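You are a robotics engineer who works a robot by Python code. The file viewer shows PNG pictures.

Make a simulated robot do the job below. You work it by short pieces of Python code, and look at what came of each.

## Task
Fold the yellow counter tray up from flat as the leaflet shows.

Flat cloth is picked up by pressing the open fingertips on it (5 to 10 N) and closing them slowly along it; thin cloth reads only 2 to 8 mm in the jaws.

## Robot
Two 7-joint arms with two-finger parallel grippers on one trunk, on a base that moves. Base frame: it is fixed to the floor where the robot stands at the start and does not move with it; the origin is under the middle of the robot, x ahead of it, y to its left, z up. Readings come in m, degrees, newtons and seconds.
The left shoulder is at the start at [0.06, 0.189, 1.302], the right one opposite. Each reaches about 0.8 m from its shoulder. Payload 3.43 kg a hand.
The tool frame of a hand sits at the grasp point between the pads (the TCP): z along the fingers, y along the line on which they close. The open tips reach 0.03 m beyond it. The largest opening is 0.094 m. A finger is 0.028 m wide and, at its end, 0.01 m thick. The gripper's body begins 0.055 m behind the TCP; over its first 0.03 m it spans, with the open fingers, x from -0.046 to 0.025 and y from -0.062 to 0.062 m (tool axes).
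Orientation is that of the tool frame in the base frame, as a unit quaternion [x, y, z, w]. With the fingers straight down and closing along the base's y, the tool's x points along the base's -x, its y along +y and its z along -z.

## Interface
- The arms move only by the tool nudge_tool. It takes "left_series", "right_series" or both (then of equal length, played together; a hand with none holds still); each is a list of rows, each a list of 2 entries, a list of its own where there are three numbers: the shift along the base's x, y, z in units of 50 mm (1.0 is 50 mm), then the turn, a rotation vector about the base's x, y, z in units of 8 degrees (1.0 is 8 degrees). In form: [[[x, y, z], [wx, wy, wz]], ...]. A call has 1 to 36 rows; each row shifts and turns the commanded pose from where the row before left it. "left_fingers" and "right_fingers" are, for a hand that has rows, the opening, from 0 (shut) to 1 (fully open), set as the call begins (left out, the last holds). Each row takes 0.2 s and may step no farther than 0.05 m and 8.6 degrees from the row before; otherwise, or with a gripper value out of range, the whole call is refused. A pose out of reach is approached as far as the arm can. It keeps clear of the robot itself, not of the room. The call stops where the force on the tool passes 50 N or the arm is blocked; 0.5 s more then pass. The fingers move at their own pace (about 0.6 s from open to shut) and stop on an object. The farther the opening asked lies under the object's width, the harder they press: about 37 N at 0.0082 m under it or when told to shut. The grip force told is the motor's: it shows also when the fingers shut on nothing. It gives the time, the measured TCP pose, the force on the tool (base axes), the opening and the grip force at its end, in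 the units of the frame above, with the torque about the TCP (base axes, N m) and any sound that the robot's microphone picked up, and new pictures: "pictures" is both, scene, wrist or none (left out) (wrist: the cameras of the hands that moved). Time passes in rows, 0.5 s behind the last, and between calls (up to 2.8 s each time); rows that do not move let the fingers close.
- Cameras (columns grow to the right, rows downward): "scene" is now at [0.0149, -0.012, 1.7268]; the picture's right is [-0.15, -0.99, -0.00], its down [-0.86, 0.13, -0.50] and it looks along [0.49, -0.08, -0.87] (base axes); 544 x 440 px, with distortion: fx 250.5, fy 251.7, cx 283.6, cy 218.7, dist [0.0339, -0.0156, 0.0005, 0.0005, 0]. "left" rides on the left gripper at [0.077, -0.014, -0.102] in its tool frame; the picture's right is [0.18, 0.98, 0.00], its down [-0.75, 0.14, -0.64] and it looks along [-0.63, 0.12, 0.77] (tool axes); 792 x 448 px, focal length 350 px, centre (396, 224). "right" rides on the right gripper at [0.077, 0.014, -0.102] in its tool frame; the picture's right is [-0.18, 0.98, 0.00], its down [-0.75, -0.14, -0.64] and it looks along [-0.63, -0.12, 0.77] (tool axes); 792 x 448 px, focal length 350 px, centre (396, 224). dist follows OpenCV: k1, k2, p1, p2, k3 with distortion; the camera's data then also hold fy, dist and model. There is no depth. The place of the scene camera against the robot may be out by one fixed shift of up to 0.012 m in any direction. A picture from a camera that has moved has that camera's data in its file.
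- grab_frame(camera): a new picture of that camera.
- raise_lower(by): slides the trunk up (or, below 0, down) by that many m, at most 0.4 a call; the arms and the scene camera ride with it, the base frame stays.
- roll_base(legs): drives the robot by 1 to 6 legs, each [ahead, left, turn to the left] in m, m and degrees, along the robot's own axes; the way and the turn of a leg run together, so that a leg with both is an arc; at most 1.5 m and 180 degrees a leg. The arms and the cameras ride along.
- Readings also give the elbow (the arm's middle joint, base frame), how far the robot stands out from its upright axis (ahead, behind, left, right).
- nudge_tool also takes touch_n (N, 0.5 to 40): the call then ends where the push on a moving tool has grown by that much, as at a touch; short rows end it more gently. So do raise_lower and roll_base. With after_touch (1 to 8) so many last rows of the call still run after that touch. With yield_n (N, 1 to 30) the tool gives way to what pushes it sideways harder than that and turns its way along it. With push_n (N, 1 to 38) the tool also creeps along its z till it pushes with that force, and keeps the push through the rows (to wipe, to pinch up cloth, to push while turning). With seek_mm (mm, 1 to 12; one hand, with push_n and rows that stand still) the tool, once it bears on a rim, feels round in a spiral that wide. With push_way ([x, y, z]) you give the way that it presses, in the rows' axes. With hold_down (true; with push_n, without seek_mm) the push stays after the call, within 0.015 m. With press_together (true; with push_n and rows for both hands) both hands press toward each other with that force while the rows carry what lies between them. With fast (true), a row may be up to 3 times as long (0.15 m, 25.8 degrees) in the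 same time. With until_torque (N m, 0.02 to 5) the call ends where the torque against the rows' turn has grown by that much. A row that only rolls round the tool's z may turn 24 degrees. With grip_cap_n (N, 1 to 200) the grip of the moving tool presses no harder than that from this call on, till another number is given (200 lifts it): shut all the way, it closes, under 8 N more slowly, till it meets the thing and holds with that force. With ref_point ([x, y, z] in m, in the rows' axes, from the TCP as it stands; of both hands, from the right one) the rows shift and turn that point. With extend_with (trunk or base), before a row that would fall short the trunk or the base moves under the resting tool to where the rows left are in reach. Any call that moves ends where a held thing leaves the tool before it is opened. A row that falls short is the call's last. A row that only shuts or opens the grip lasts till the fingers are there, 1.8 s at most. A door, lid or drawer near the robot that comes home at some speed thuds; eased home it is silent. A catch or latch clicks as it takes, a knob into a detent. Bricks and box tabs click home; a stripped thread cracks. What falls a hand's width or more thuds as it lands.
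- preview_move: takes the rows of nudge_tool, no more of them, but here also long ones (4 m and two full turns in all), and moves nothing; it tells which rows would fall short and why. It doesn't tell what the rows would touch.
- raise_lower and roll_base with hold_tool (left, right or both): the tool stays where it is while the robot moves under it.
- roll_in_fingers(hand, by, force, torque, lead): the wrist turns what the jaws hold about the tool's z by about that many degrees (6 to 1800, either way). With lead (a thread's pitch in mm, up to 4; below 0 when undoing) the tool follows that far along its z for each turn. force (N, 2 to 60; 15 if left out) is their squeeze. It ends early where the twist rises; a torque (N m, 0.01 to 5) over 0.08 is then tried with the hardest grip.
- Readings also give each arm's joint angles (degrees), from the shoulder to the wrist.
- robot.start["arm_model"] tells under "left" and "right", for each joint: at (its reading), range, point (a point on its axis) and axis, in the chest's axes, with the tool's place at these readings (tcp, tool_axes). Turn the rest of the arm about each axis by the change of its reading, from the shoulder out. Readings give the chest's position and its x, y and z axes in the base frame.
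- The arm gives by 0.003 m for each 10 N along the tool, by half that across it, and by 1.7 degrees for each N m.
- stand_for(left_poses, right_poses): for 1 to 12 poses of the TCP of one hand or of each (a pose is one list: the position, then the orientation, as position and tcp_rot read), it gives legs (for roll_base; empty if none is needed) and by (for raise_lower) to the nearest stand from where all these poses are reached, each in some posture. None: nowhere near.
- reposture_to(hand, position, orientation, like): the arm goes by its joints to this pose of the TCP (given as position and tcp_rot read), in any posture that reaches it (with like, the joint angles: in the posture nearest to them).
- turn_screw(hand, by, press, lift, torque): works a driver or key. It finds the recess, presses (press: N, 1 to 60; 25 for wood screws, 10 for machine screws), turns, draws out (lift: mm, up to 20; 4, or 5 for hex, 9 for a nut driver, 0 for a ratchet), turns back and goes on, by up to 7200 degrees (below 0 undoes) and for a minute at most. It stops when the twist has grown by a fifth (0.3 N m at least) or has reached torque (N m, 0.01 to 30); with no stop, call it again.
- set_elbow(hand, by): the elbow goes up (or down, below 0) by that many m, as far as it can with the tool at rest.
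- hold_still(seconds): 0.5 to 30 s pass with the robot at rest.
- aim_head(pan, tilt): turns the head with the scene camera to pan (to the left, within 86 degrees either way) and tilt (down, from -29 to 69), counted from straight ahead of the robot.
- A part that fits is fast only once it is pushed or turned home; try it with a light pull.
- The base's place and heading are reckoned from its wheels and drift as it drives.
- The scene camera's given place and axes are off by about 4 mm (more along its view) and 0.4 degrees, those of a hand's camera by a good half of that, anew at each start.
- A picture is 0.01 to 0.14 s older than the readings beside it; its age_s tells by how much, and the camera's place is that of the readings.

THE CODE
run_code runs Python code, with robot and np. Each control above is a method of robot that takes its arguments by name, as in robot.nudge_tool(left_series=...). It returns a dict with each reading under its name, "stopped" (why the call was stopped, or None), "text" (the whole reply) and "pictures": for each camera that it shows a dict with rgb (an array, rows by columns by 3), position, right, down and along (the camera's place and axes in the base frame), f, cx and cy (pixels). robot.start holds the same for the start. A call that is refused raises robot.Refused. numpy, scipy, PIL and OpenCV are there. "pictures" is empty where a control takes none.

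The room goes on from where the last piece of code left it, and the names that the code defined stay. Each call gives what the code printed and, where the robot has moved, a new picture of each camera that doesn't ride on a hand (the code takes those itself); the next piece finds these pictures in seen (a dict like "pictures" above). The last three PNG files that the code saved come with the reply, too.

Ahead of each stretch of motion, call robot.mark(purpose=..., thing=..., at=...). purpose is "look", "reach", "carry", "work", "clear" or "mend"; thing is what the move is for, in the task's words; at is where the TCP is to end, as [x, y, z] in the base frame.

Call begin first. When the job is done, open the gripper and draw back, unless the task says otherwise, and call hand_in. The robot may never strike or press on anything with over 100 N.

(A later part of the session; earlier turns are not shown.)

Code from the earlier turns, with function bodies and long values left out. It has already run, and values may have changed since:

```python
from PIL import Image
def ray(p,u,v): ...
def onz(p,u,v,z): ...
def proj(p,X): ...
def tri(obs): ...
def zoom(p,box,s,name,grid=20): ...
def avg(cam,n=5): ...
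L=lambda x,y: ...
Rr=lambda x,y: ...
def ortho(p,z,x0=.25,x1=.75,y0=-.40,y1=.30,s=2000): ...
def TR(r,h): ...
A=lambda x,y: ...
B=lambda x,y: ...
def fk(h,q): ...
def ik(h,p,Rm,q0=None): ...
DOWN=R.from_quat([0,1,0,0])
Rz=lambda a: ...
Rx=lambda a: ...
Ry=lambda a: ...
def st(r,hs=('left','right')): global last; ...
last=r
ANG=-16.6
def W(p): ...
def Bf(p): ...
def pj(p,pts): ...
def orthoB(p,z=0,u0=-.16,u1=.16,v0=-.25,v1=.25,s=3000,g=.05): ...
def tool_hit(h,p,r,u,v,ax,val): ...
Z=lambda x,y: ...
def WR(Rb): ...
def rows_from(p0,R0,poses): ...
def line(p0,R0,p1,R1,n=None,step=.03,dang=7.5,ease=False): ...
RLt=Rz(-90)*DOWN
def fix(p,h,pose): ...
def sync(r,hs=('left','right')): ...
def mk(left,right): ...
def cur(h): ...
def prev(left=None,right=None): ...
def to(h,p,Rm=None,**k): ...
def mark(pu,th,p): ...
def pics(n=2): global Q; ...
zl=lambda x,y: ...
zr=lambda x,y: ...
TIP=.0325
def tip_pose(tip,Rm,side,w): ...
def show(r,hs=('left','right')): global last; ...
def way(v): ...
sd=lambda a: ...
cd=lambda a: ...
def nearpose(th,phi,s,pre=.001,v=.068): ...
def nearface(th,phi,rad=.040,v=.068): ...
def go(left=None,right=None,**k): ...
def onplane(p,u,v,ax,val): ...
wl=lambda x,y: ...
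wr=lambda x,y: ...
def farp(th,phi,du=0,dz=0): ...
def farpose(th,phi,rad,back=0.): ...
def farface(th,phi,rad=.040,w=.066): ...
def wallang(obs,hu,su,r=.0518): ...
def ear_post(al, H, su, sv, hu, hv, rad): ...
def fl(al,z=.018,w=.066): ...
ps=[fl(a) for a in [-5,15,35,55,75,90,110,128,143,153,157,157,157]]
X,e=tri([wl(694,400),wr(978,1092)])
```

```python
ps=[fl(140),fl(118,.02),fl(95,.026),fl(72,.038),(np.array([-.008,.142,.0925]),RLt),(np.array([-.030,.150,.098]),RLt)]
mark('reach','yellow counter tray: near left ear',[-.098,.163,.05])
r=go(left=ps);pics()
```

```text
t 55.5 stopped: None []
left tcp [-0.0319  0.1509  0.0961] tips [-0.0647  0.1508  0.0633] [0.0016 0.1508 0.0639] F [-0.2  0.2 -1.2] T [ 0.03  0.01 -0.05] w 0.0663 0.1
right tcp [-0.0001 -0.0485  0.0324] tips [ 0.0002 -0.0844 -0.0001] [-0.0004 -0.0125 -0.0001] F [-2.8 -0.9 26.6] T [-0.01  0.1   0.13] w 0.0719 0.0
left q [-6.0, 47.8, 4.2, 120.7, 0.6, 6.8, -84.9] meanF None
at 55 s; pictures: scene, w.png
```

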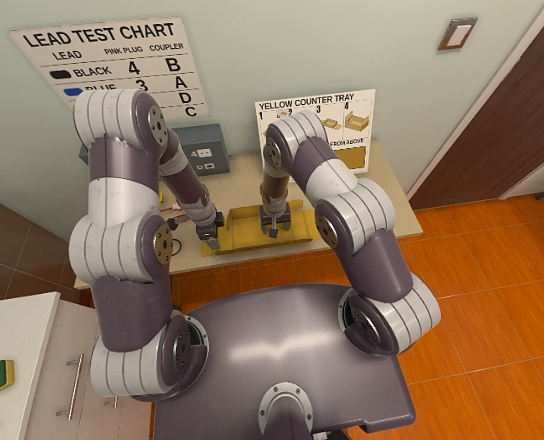

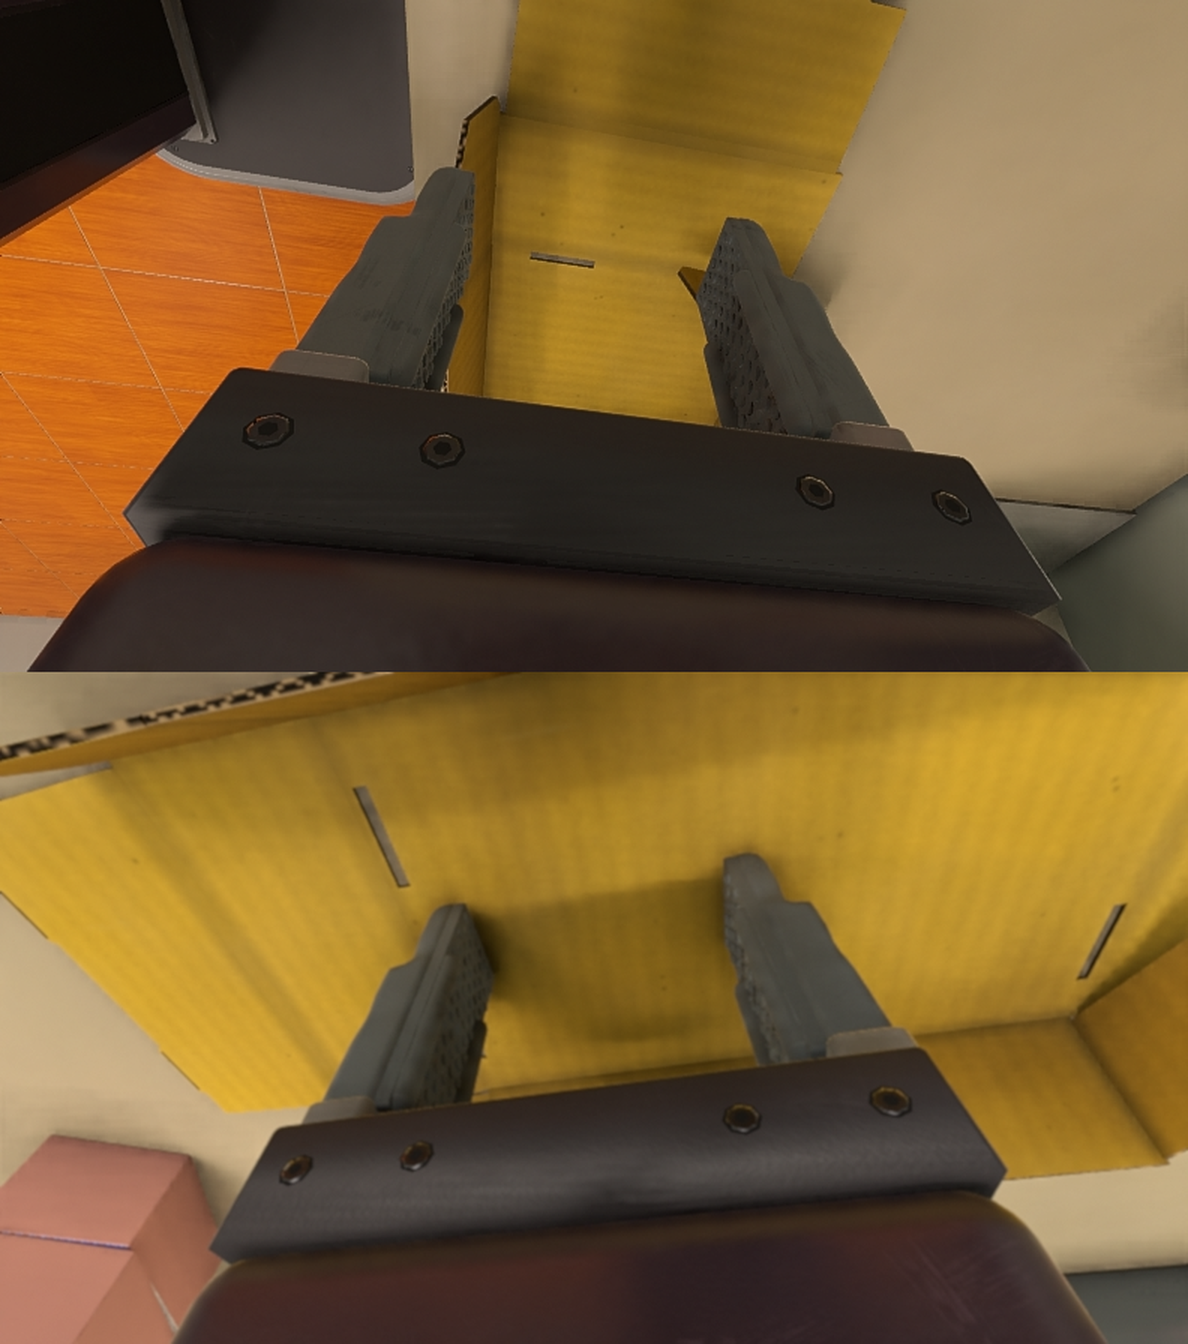

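```python
X=onplane(*wl(679,272),2,.013);print(X,np.degrees(np.arctan2(.0675-X[0],X[1]-.103)),np.hypot(.0675-X[0],X[1]-.103))
print(onplane(*wr(1187,940),2,.005),wallang(wr(1100,1172),.0665,1))
```

```text
[0.0112 0.1127 0.013 ] 80.22740999594699 0.05708871650386843
[0.0346 0.121  0.005 ] [50.1 73. ]
at 55 s; pictures: none, as the robot has not moved
```

```python
def nl(al,z=.018):
    c=ear_post(al,(-.0675,.103),-1,1,.0105,.014,.052);return np.array([c[0],c[1],z+TIP]),RLt
ps=[(np.array([-.062,.158,.098]),RLt),(np.array([-.088,.164,.088]),RLt),(np.array([-.097,.167,.066]),RLt)]+[nl(a) for a in [-16,5,25,45,67,90,110,128,143,154,160,160,160]]
mark('work','yellow counter tray: fold the near left ear in',ps[-1][0])
r=go(left=ps,lw=0);pics()
```

```text
t 58.8 stopped: None []
left tcp [-0.0456  0.0884  0.0495] tips [-0.0454  0.0884  0.017 ] [-0.0454  0.0884  0.017 ] F [ 0.5  0.2 -0.3] T [ 0.01 -0.01  0.  ] w 0.0 28.7
right tcp [-0.     -0.0484  0.0324] tips [ 0.0003 -0.0844 -0.0001] [-0.0003 -0.0125 -0.0001] F [-1.9 -1.1 26.4] T [-0.01  0.1   0.17] w 0.0719 0.1
left q [-16.9, 54.3, 8.3, 115.3, 0.5, 1.6, -73.9] meanF [ 0.68  0.03 -0.04]
at 59 s; pictures: scene, w.png
```

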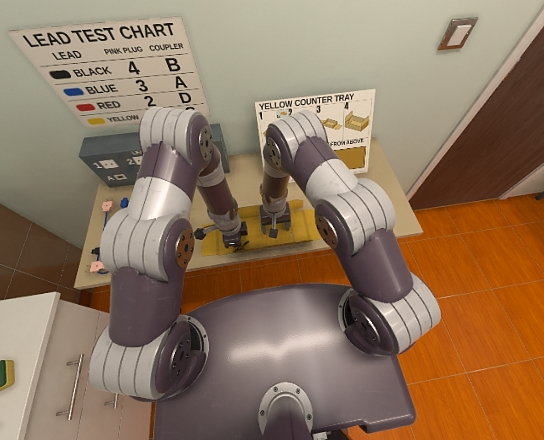

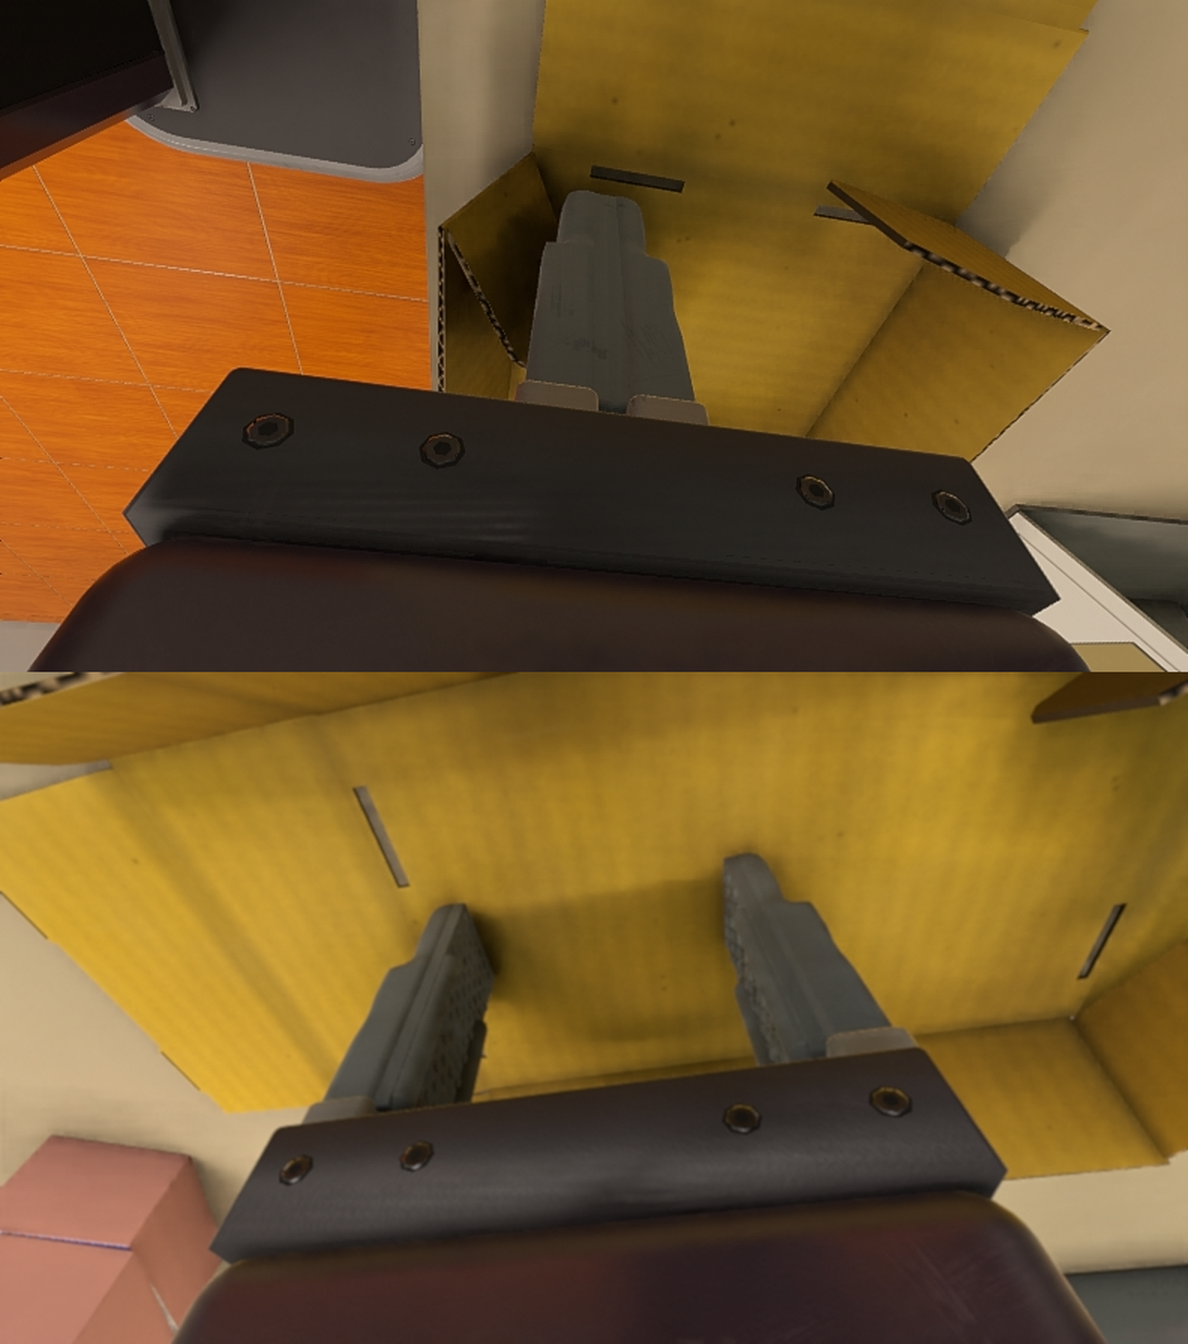

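```python
ps=[(np.array(p),RLt) for p in [(-.036,.089,.0505),(-.022,.087,.0505),(-.008,.078,.049),(.003,.066,.046),(.006,.060,.044)]]
mark('reach','yellow counter tray: floor panel',[.002,.068,.0325])
r=go(left=ps);pics()
```

```text
t 60.3 stopped: None []
left tcp [0.0051 0.0611 0.0428] tips [0.0054 0.061  0.0103] [0.0054 0.061  0.0103] F [ 1.1 -0.8  0.1] T [-0.01 -0.   -0.01] w 0.0 28.8
right tcp [-0.     -0.0484  0.0324] tips [ 0.0003 -0.0844 -0.0001] [-0.0003 -0.0125 -0.0001] F [-2.6 -0.3 25.7] T [-0.05  0.16  0.16] w 0.0719 0.0
left q [-18.6, 60.2, 4.2, 103.0, -0.2, 12.1, -71.5] meanF None
at 60 s; pictures: scene, w.png
```

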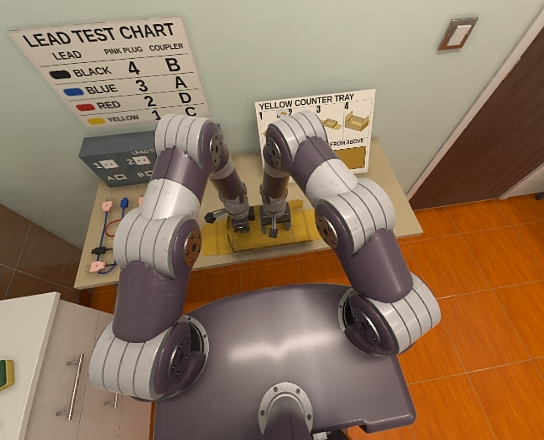

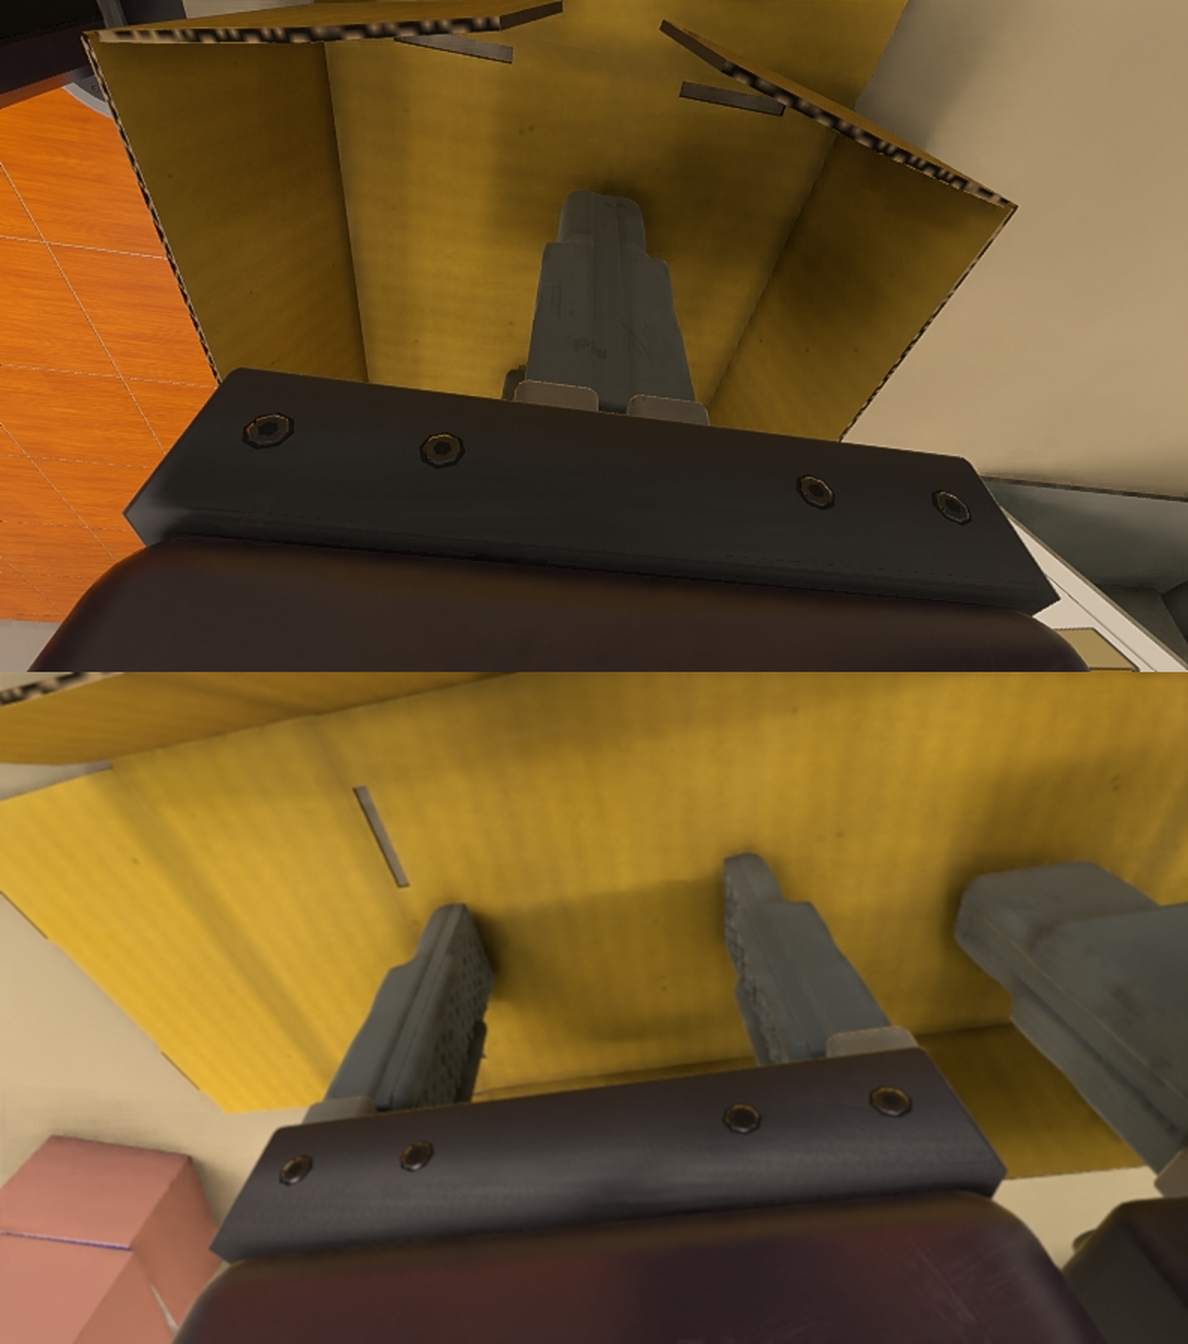

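```python
for q,hu in [((88,35),-.0643),((1014,207),.0672)]:
    X=onplane(*wl(*q),1,.103);print(X,np.degrees(np.arctan2(X[2],abs(X[0]-hu))))
print(onplane(*wl(500,22),2,.054),onplane(*wl(725,68),2,.052))
ps=[(np.array(p),RLt) for p in [(.004,.064,.042),(.002,.068,.039),(.0015,.070,.036),(.0015,.070,.0335)]]
r=go(left=ps,lw=.07)
mark('work','yellow counter tray: hold the floor panel down',[.0015,.07,.0325])
r=go(left=[cur('left')]*6,push_n=18,hold_down=True)
```

```text
[-0.0791  0.103   0.0512] 73.88579452747015
[0.0766 0.103  0.0501] 79.3240584227433
[-0.0191  0.1163  0.054 ] [0.0149 0.1161 0.052 ]
t 61.3 stopped: None []
left tcp [-0.0001  0.0714  0.0328] tips [-0.0349  0.0713  0.    ] [0.0353 0.0714 0.0006] F [ 0.5 -0.5 -0.3] T [ 0.03  0.01 -0.01] w 0.0702 0.0
right tcp [-0.     -0.0484  0.0324] tips [ 0.0003 -0.0844 -0.0001] [-0.0003 -0.0125 -0.0001] F [-2.6 -0.3 26.1] T [-0.05  0.09  0.17] w 0.0719 0.1
left q [-17.4, 61.1, 5.3, 103.4, 0.1, 9.8, -73.0] meanF None
resync left 0.0023
t 62.7 stopped: None []
left tcp [0.0001 0.0713 0.0323] tips [-0.035   0.0712 -0.0002] [ 0.0352  0.0712 -0.0002] F [-0.5  1.7 20.4] T [ 0.05  0.39 -0.01] w 0.0702 0.1
right tcp [-0.0002 -0.0484  0.0324] tips [ 0.0003 -0.0843 -0.0001] [-0.0003 -0.0124 -0.0001] F [-0.5 -1.3 23.9] T [-0.08  0.13  0.16] w 0.0719 0.2
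left q [-17.3, 61.4, 5.2, 102.9, 0.3, 10.4, -73.3] meanF [-0.57  0.98 16.22]
at 63 s; pictures: scene
```

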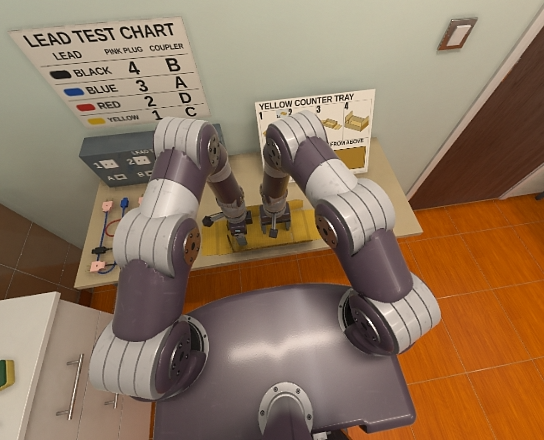

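```python
sync(last,('right',))
ps=[(np.array(p),DOWN) for p in [(-.002,-.053,.05),(-.012,-.072,.078),(-.035,-.10,.098),(-.065,-.13,.104),(-.092,-.154,.099),(-.105,-.164,.082)]]
mark('reach','yellow counter tray: near right ear',[-.1,-.165,.04])
r=go(right=ps,rw=0);pics()
```

```text
resync right 0.0111
t 64.9 stopped: None []
left tcp [0.0003 0.0713 0.0323] tips [-0.0348  0.0713 -0.0003] [ 0.0354  0.0713 -0.0001] F [-2.3  1.7 17.6] T [ 0.06  0.3  -0.04] w 0.0702 0.1
right tcp [-0.1048 -0.1668  0.0713] tips [-0.1049 -0.1667  0.0388] [-0.1049 -0.1667  0.0388] F [ 0.6  1.  -0.5] T [ 0.02 -0.03  0.01] w 0.0 28.4
right q [-5.8, 36.2, 29.7, 119.9, -1.2, -5.5, 7.5] meanF None
at 65 s; pictures: scene, w.png
```

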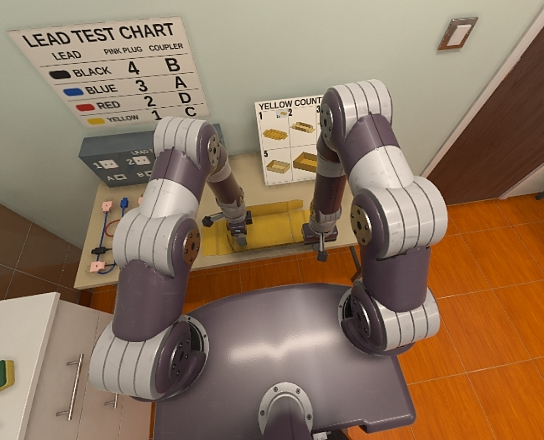

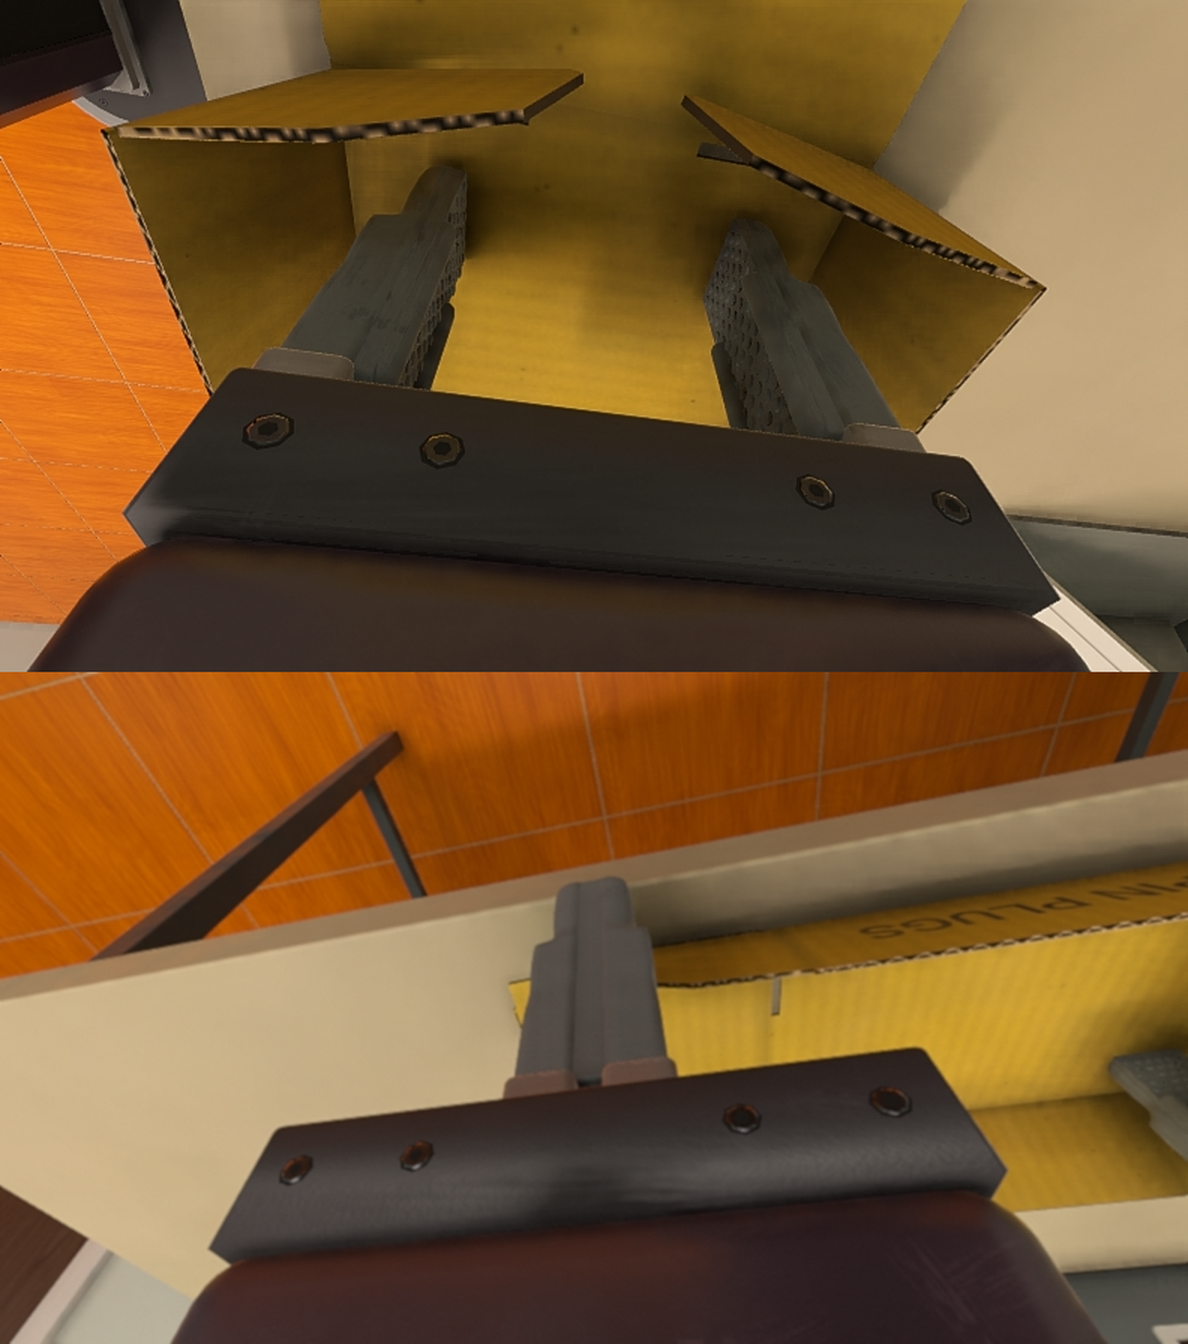

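```python
def ear_post2(al,H,su,sv,hu,hv,ra,rb):
    d=np.array([-sd(al),cd(al)]);n=np.array([cd(al),sd(al)])
    c=((ra*d+[hu,hv]) if al<=90 else (rb*d+[-hu,hv]))+.001*n
    return np.array([H[0]+su*c[0],H[1]+sv*c[1]])
def nr(al,z=.007):
    c=ear_post2(al,(-.066,-.103),-1,-1,.014,.0105,.051,.031);return np.array([c[0],c[1],z+TIP]),DOWN
ps=[nr(-22,.018)]+[nr(a) for a in [-8,12,32,52,72,90,110,128,143,154,161,161,161]]
mark('work','yellow counter tray: fold the near right ear in',ps[-1][0])
r=go(right=ps);pics()
```

```text
t 68.4 stopped: None []
left tcp [0.0004 0.0713 0.0323] tips [-0.0347  0.0712 -0.0002] [ 0.0355  0.0712 -0.0002] F [-4.   1.  19.5] T [ 0.04  0.28 -0.02] w 0.0702 0.1
right tcp [-0.0402 -0.0822  0.0401] tips [-0.0403 -0.0822  0.0076] [-0.0403 -0.0822  0.0076] F [ 1.5  0.1 -0.8] T [-0.01 -0.03  0.  ] w 0.0 29.2
right q [-18.6, 48.3, 23.5, 102.6, 1.6, 5.9, 17.6] meanF [0.6  0.36 0.12]
at 68 s; pictures: scene, w.png
```

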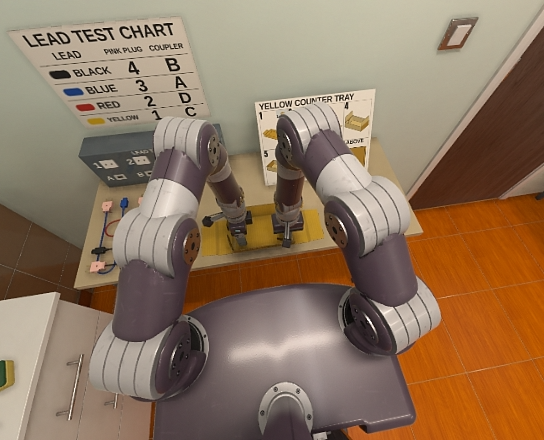

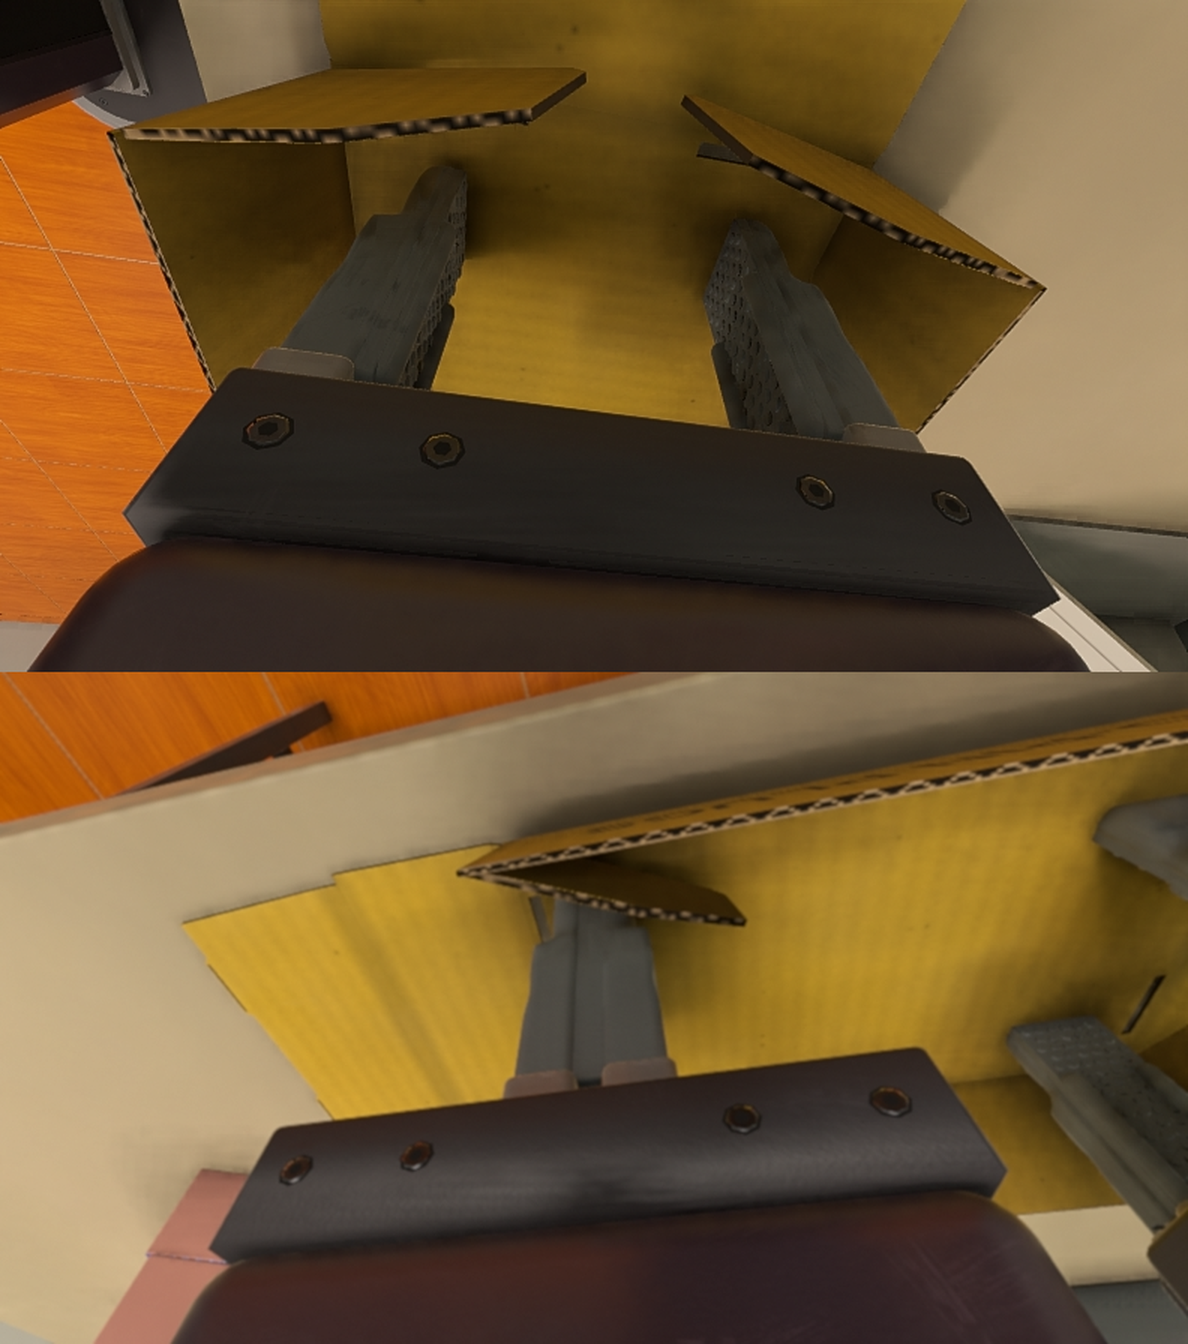

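```python
ps=[nr(145),nr(120,.009),nr(95,.015)]+[(np.array(p),DOWN) for p in [(.002,-.132,.062),(.030,-.146,.088),(.062,-.155,.099),(.092,-.160,.098),(.109,-.162,.088)]]
mark('reach','yellow counter tray: far right ear',[.106,-.162,.04])
r=go(right=ps);pics()
```

```text
t 70.5 stopped: None []
left tcp [0.0004 0.0712 0.0323] tips [-0.0345  0.0712 -0.0004] [ 0.0357  0.0711 -0.    ] F [-3.8  2.5 16. ] T [ 0.06  0.3  -0.05] w 0.0702 0.0
right tcp [ 0.1085 -0.1608  0.0864] tips [ 0.1082 -0.1608  0.0539] [ 0.1082 -0.1608  0.0539] F [-0.8 -0.2 -0.8] T [-0.02 -0.01  0.02] w 0.0 28.9
right q [-3.7, 58.1, 10.2, 78.5, 0.2, 33.7, 4.1] meanF None
at 70 s; pictures: scene, w.png
```

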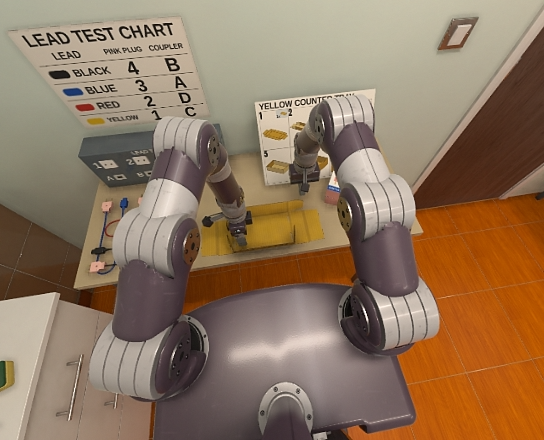

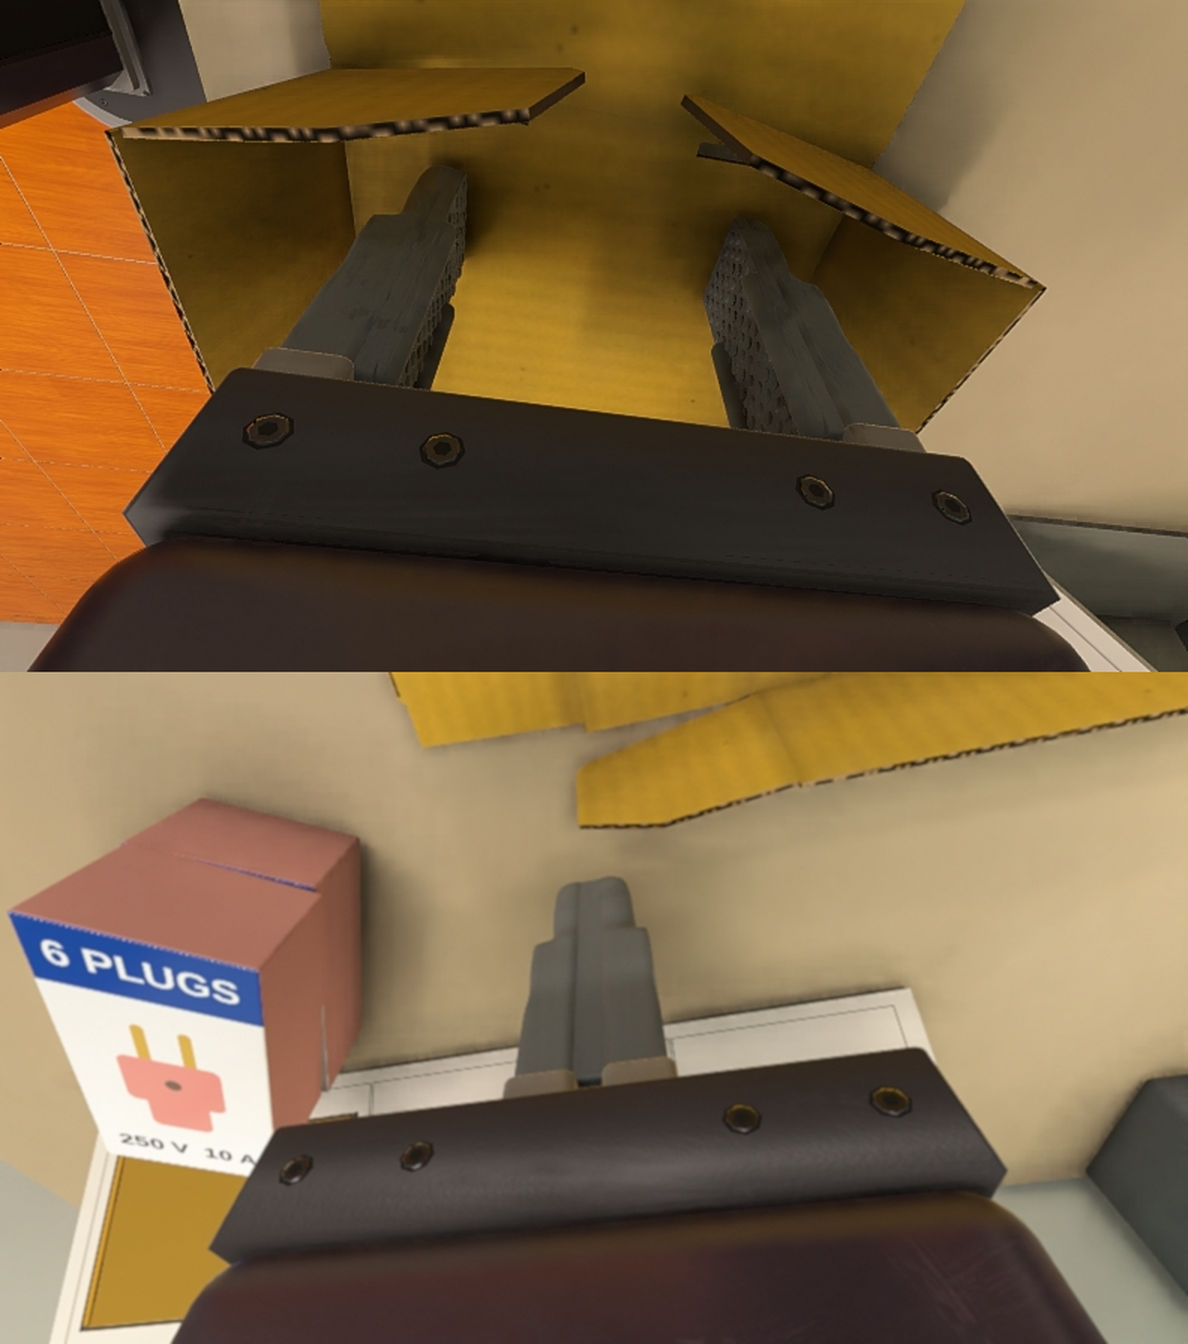

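```python
print(onplane(*wr(580,826),2,.034),onplane(*wr(665,824),2,.046),onplane(*wr(800,784),2,.0505),onplane(*wr(423,747),2,0),onplane(*wr(586,731),2,0),onplane(*wr(359,839),2,-.002),onplane(*wr(258,970),2,.088))
def fr(al,z=.007):
    c=ear_post2(al,(.0675,-.103),1,-1,.014,.0105,.051,.031);return np.array([c[0],c[1],z+TIP]),DOWN
assert onplane(*wr(665,824),2,.046)[0]<.09
ps=[(np.array([.108,-.161,.064]),DOWN),fr(-26,.013)]+[fr(a) for a in [-8,12,32,52,72,90,110,128,143,154,161,161,161]]
mark('work','yellow counter tray: fold the far right ear in',ps[-1][0])
r=go(right=ps);pics()
```

```text
[ 0.0873 -0.1626  0.034 ] [ 0.0869 -0.1383  0.046 ] [ 0.0814 -0.1037  0.0505] [ 0.0636 -0.2117  0.    ] [ 0.0691 -0.1575  0.    ] [ 0.0893 -0.2483 -0.002 ] [ 0.0873 -0.2398  0.088 ]
t 73.5 stopped: None []
left tcp [0.0005 0.0711 0.0323] tips [-0.0345  0.0711 -0.0003] [ 0.0357  0.071  -0.0001] F [-4.3  0.7 19.1] T [ 0.03  0.27 -0.04] w 0.0702 0.1
right tcp [ 0.0423 -0.0822  0.0391] tips [ 0.042  -0.0821  0.0066] [ 0.042  -0.0821  0.0066] F [-0.6  0.7  0.7] T [0.   0.02 0.  ] w 0.0 28.8
right q [-14.9, 56.7, 17.4, 85.5, 0.4, 20.7, 15.1] meanF [ 0.14 -0.32 -0.42]
at 74 s; pictures: scene, w.png
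```

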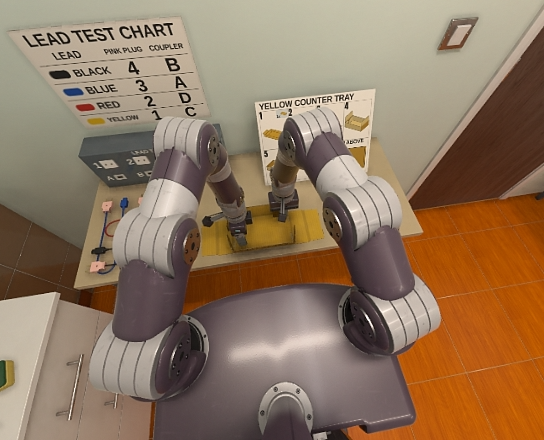

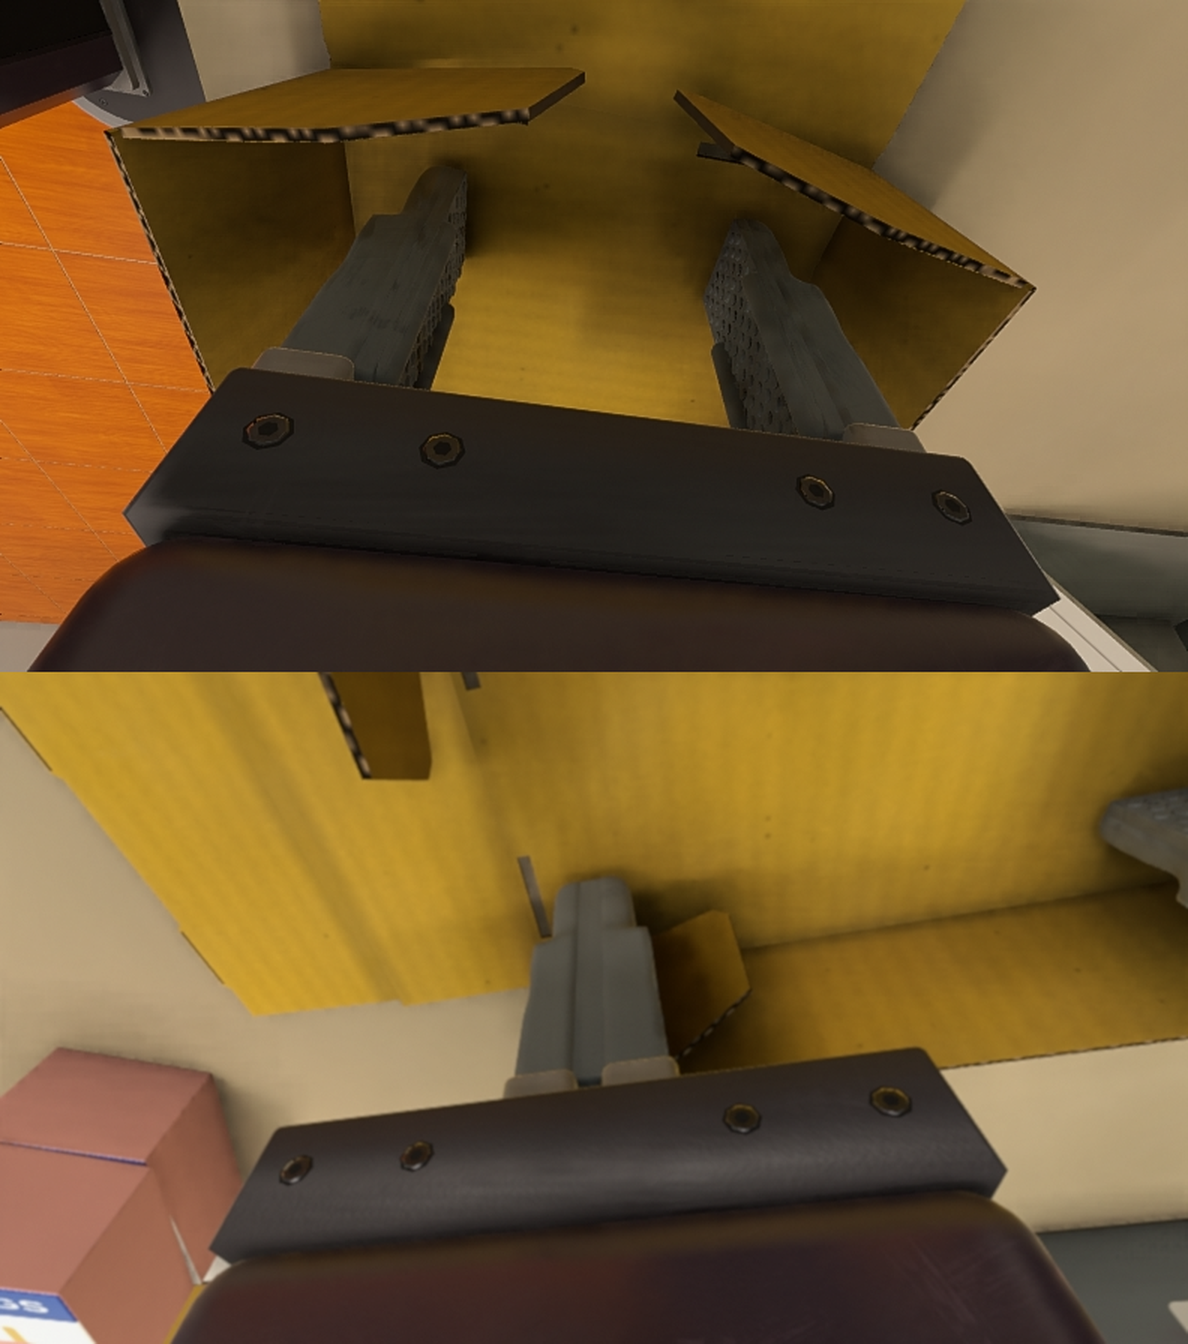

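```python
print(onplane(*wr(120,852),2,0),onplane(*wr(254,1015),2,0),onplane(*wr(533,897),2,0))
UC=.002
def er(v,z,phi,w,side=-1): return tip_pose([UC,-v,z],Rx(phi)*DOWN,side,w)
mark('reach','yellow counter tray: right end wall',er(.217,0,3,.06)[0])
r=go(right=[fr(145),fr(120),fr(95),(np.array([.018,-.14,.042]),DOWN),(np.array([.010,-.168,.043]),Rx(1)*DOWN)])
r=go(right=[er(.212,.008,2.5,.06),er(.218,.005,3,.06),er(.218,.002,3,.06)],rw=.06)
r=go(right=to('right',cur('right')[0]-[0,0,.008],n=6),touch_n=2.5);pics()
```

```text
[-0.0007 -0.212   0.    ] [ 0.0611 -0.2105  0.    ] [ 0.0348 -0.101   0.    ]
t 75.1 stopped: None []
left tcp [0.001  0.0718 0.0317] tips [-0.034   0.0718 -0.001 ] [ 0.0362  0.0717 -0.0006] F [-4.   1.7 19.2] T [ 0.03  0.25 -0.05] w 0.0702 0.0
right tcp [ 0.0101 -0.1662  0.0434] tips [ 0.01   -0.1658  0.0109] [ 0.01   -0.1658  0.0109] F [0.5 0.5 0.5] T [-0.02 -0.02  0.01] w 0.0 28.9
right q [-3.3, 49.8, 22.7, 95.1, 4.0, 12.5, -0.1] meanF None
t 76.0 stopped: None []
left tcp [0.001  0.0718 0.0317] tips [-0.034   0.0718 -0.001 ] [ 0.0362  0.0717 -0.0006] F [-4.   1.3 19.2] T [ 0.07  0.27 -0.02] w 0.0702 0.0
right tcp [ 0.0024 -0.1892  0.0365] tips [ 0.0019 -0.2176  0.0025] [ 0.0024 -0.1575  0.0056] F [-0.   0.4  0.8] T [ 0.01 -0.03 -0.02] w 0.0602 0.0
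right q [1.1, 49.1, 25.6, 94.7, 14.7, 11.4, -14.7] meanF None
resync right 0.0048
t 77.6 stopped: stopped in row 5 (right hand): the force on the tool changed by as much as was asked; the commanded pose now lies on the row's line, as far along as the tool got ["stopped in row 5 (right hand): the force on the tool changed by as much as was asked; the commanded pose now lies on the row's line, as far along as the tool got"]
left tcp [0.001  0.0717 0.0317] tips [-0.034   0.0717 -0.001 ] [ 0.0362  0.0716 -0.0006] F [-4.4  2.5 19.3] T [ 0.09  0.27 -0.05] w 0.0702 0.1
right tcp [ 0.0021 -0.1883  0.0326] tips [ 0.0016 -0.2169 -0.0013] [ 0.0022 -0.1567  0.0016] F [ 0.2 -0.4  0.4] T [ 0.01  0.   -0.02] w 0.0602 0.0
right q [0.9, 49.7, 25.9, 94.3, 15.0, 10.8, -14.9] meanF None
at 78 s; pictures: scene, w.png
```

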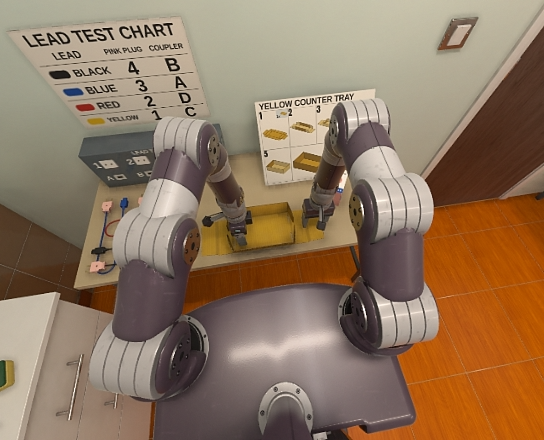

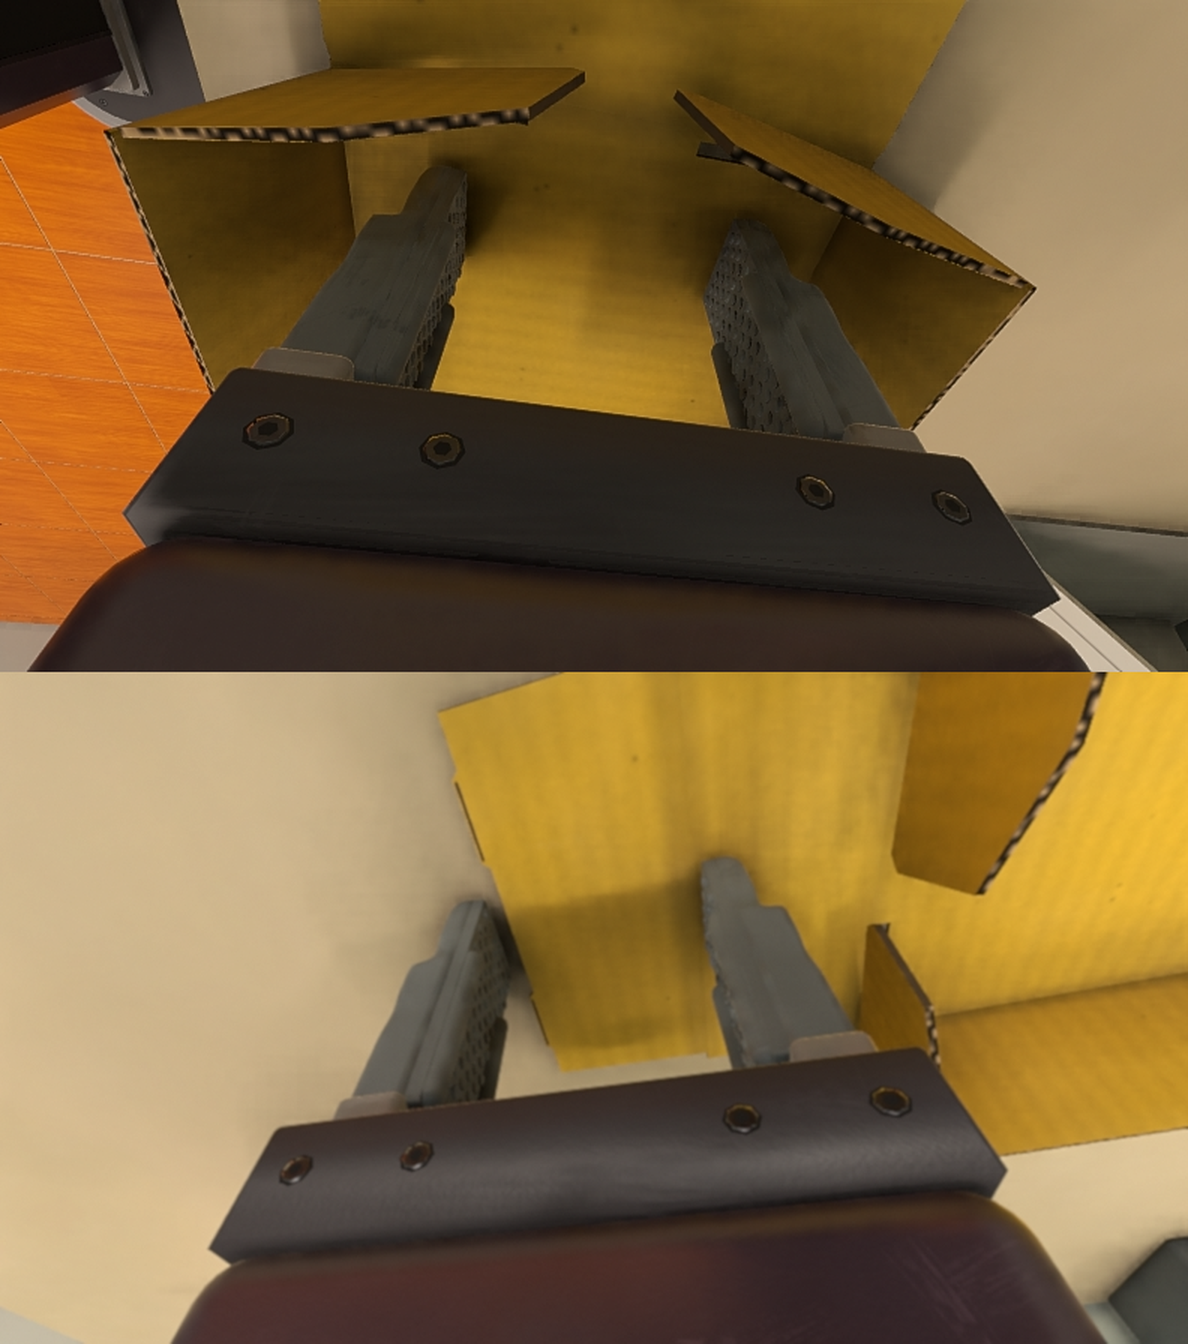

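```python
print(onplane(*wr(507,922),2,0),cur('right')[0],er(.2169,-.0013,3,.06)[0])
mark('work','yellow counter tray: catch the right end flap by its edge',er(.2095,-.002,3,.06)[0])
r=go(right=[er(.2145,-.002,3,.06),er(.212,-.002,3,.06)]+[er(.2095,-.002,3,.06)]*4);pics();zoom(Q['right'],(260,110,420,260),6,'a.png')
```

```text
[-0.0028 -0.2135  0.    ] [ 0.0021 -0.1883  0.0326] [ 0.002  -0.1886  0.0327]
t 78.8 stopped: None []
left tcp [0.001  0.0717 0.0317] tips [-0.034   0.0717 -0.0009] [ 0.0362  0.0716 -0.0007] F [-3.5  4.9 18.9] T [ 0.1   0.27 -0.03] w 0.0702 0.1
right tcp [ 0.0011 -0.1834  0.0313] tips [ 0.0007 -0.2128 -0.0024] [ 0.0011 -0.1515  0.    ] F [-0.2 -8.1  2.7] T [-0.35  0.01  0.01] w 0.0613 3.8
right q [-0.2, 50.2, 25.1, 94.8, 12.6, 10.5, -11.4] meanF [-0.61 -8.39  2.45]
at 79 s; pictures: scene, w.png, a.png
```

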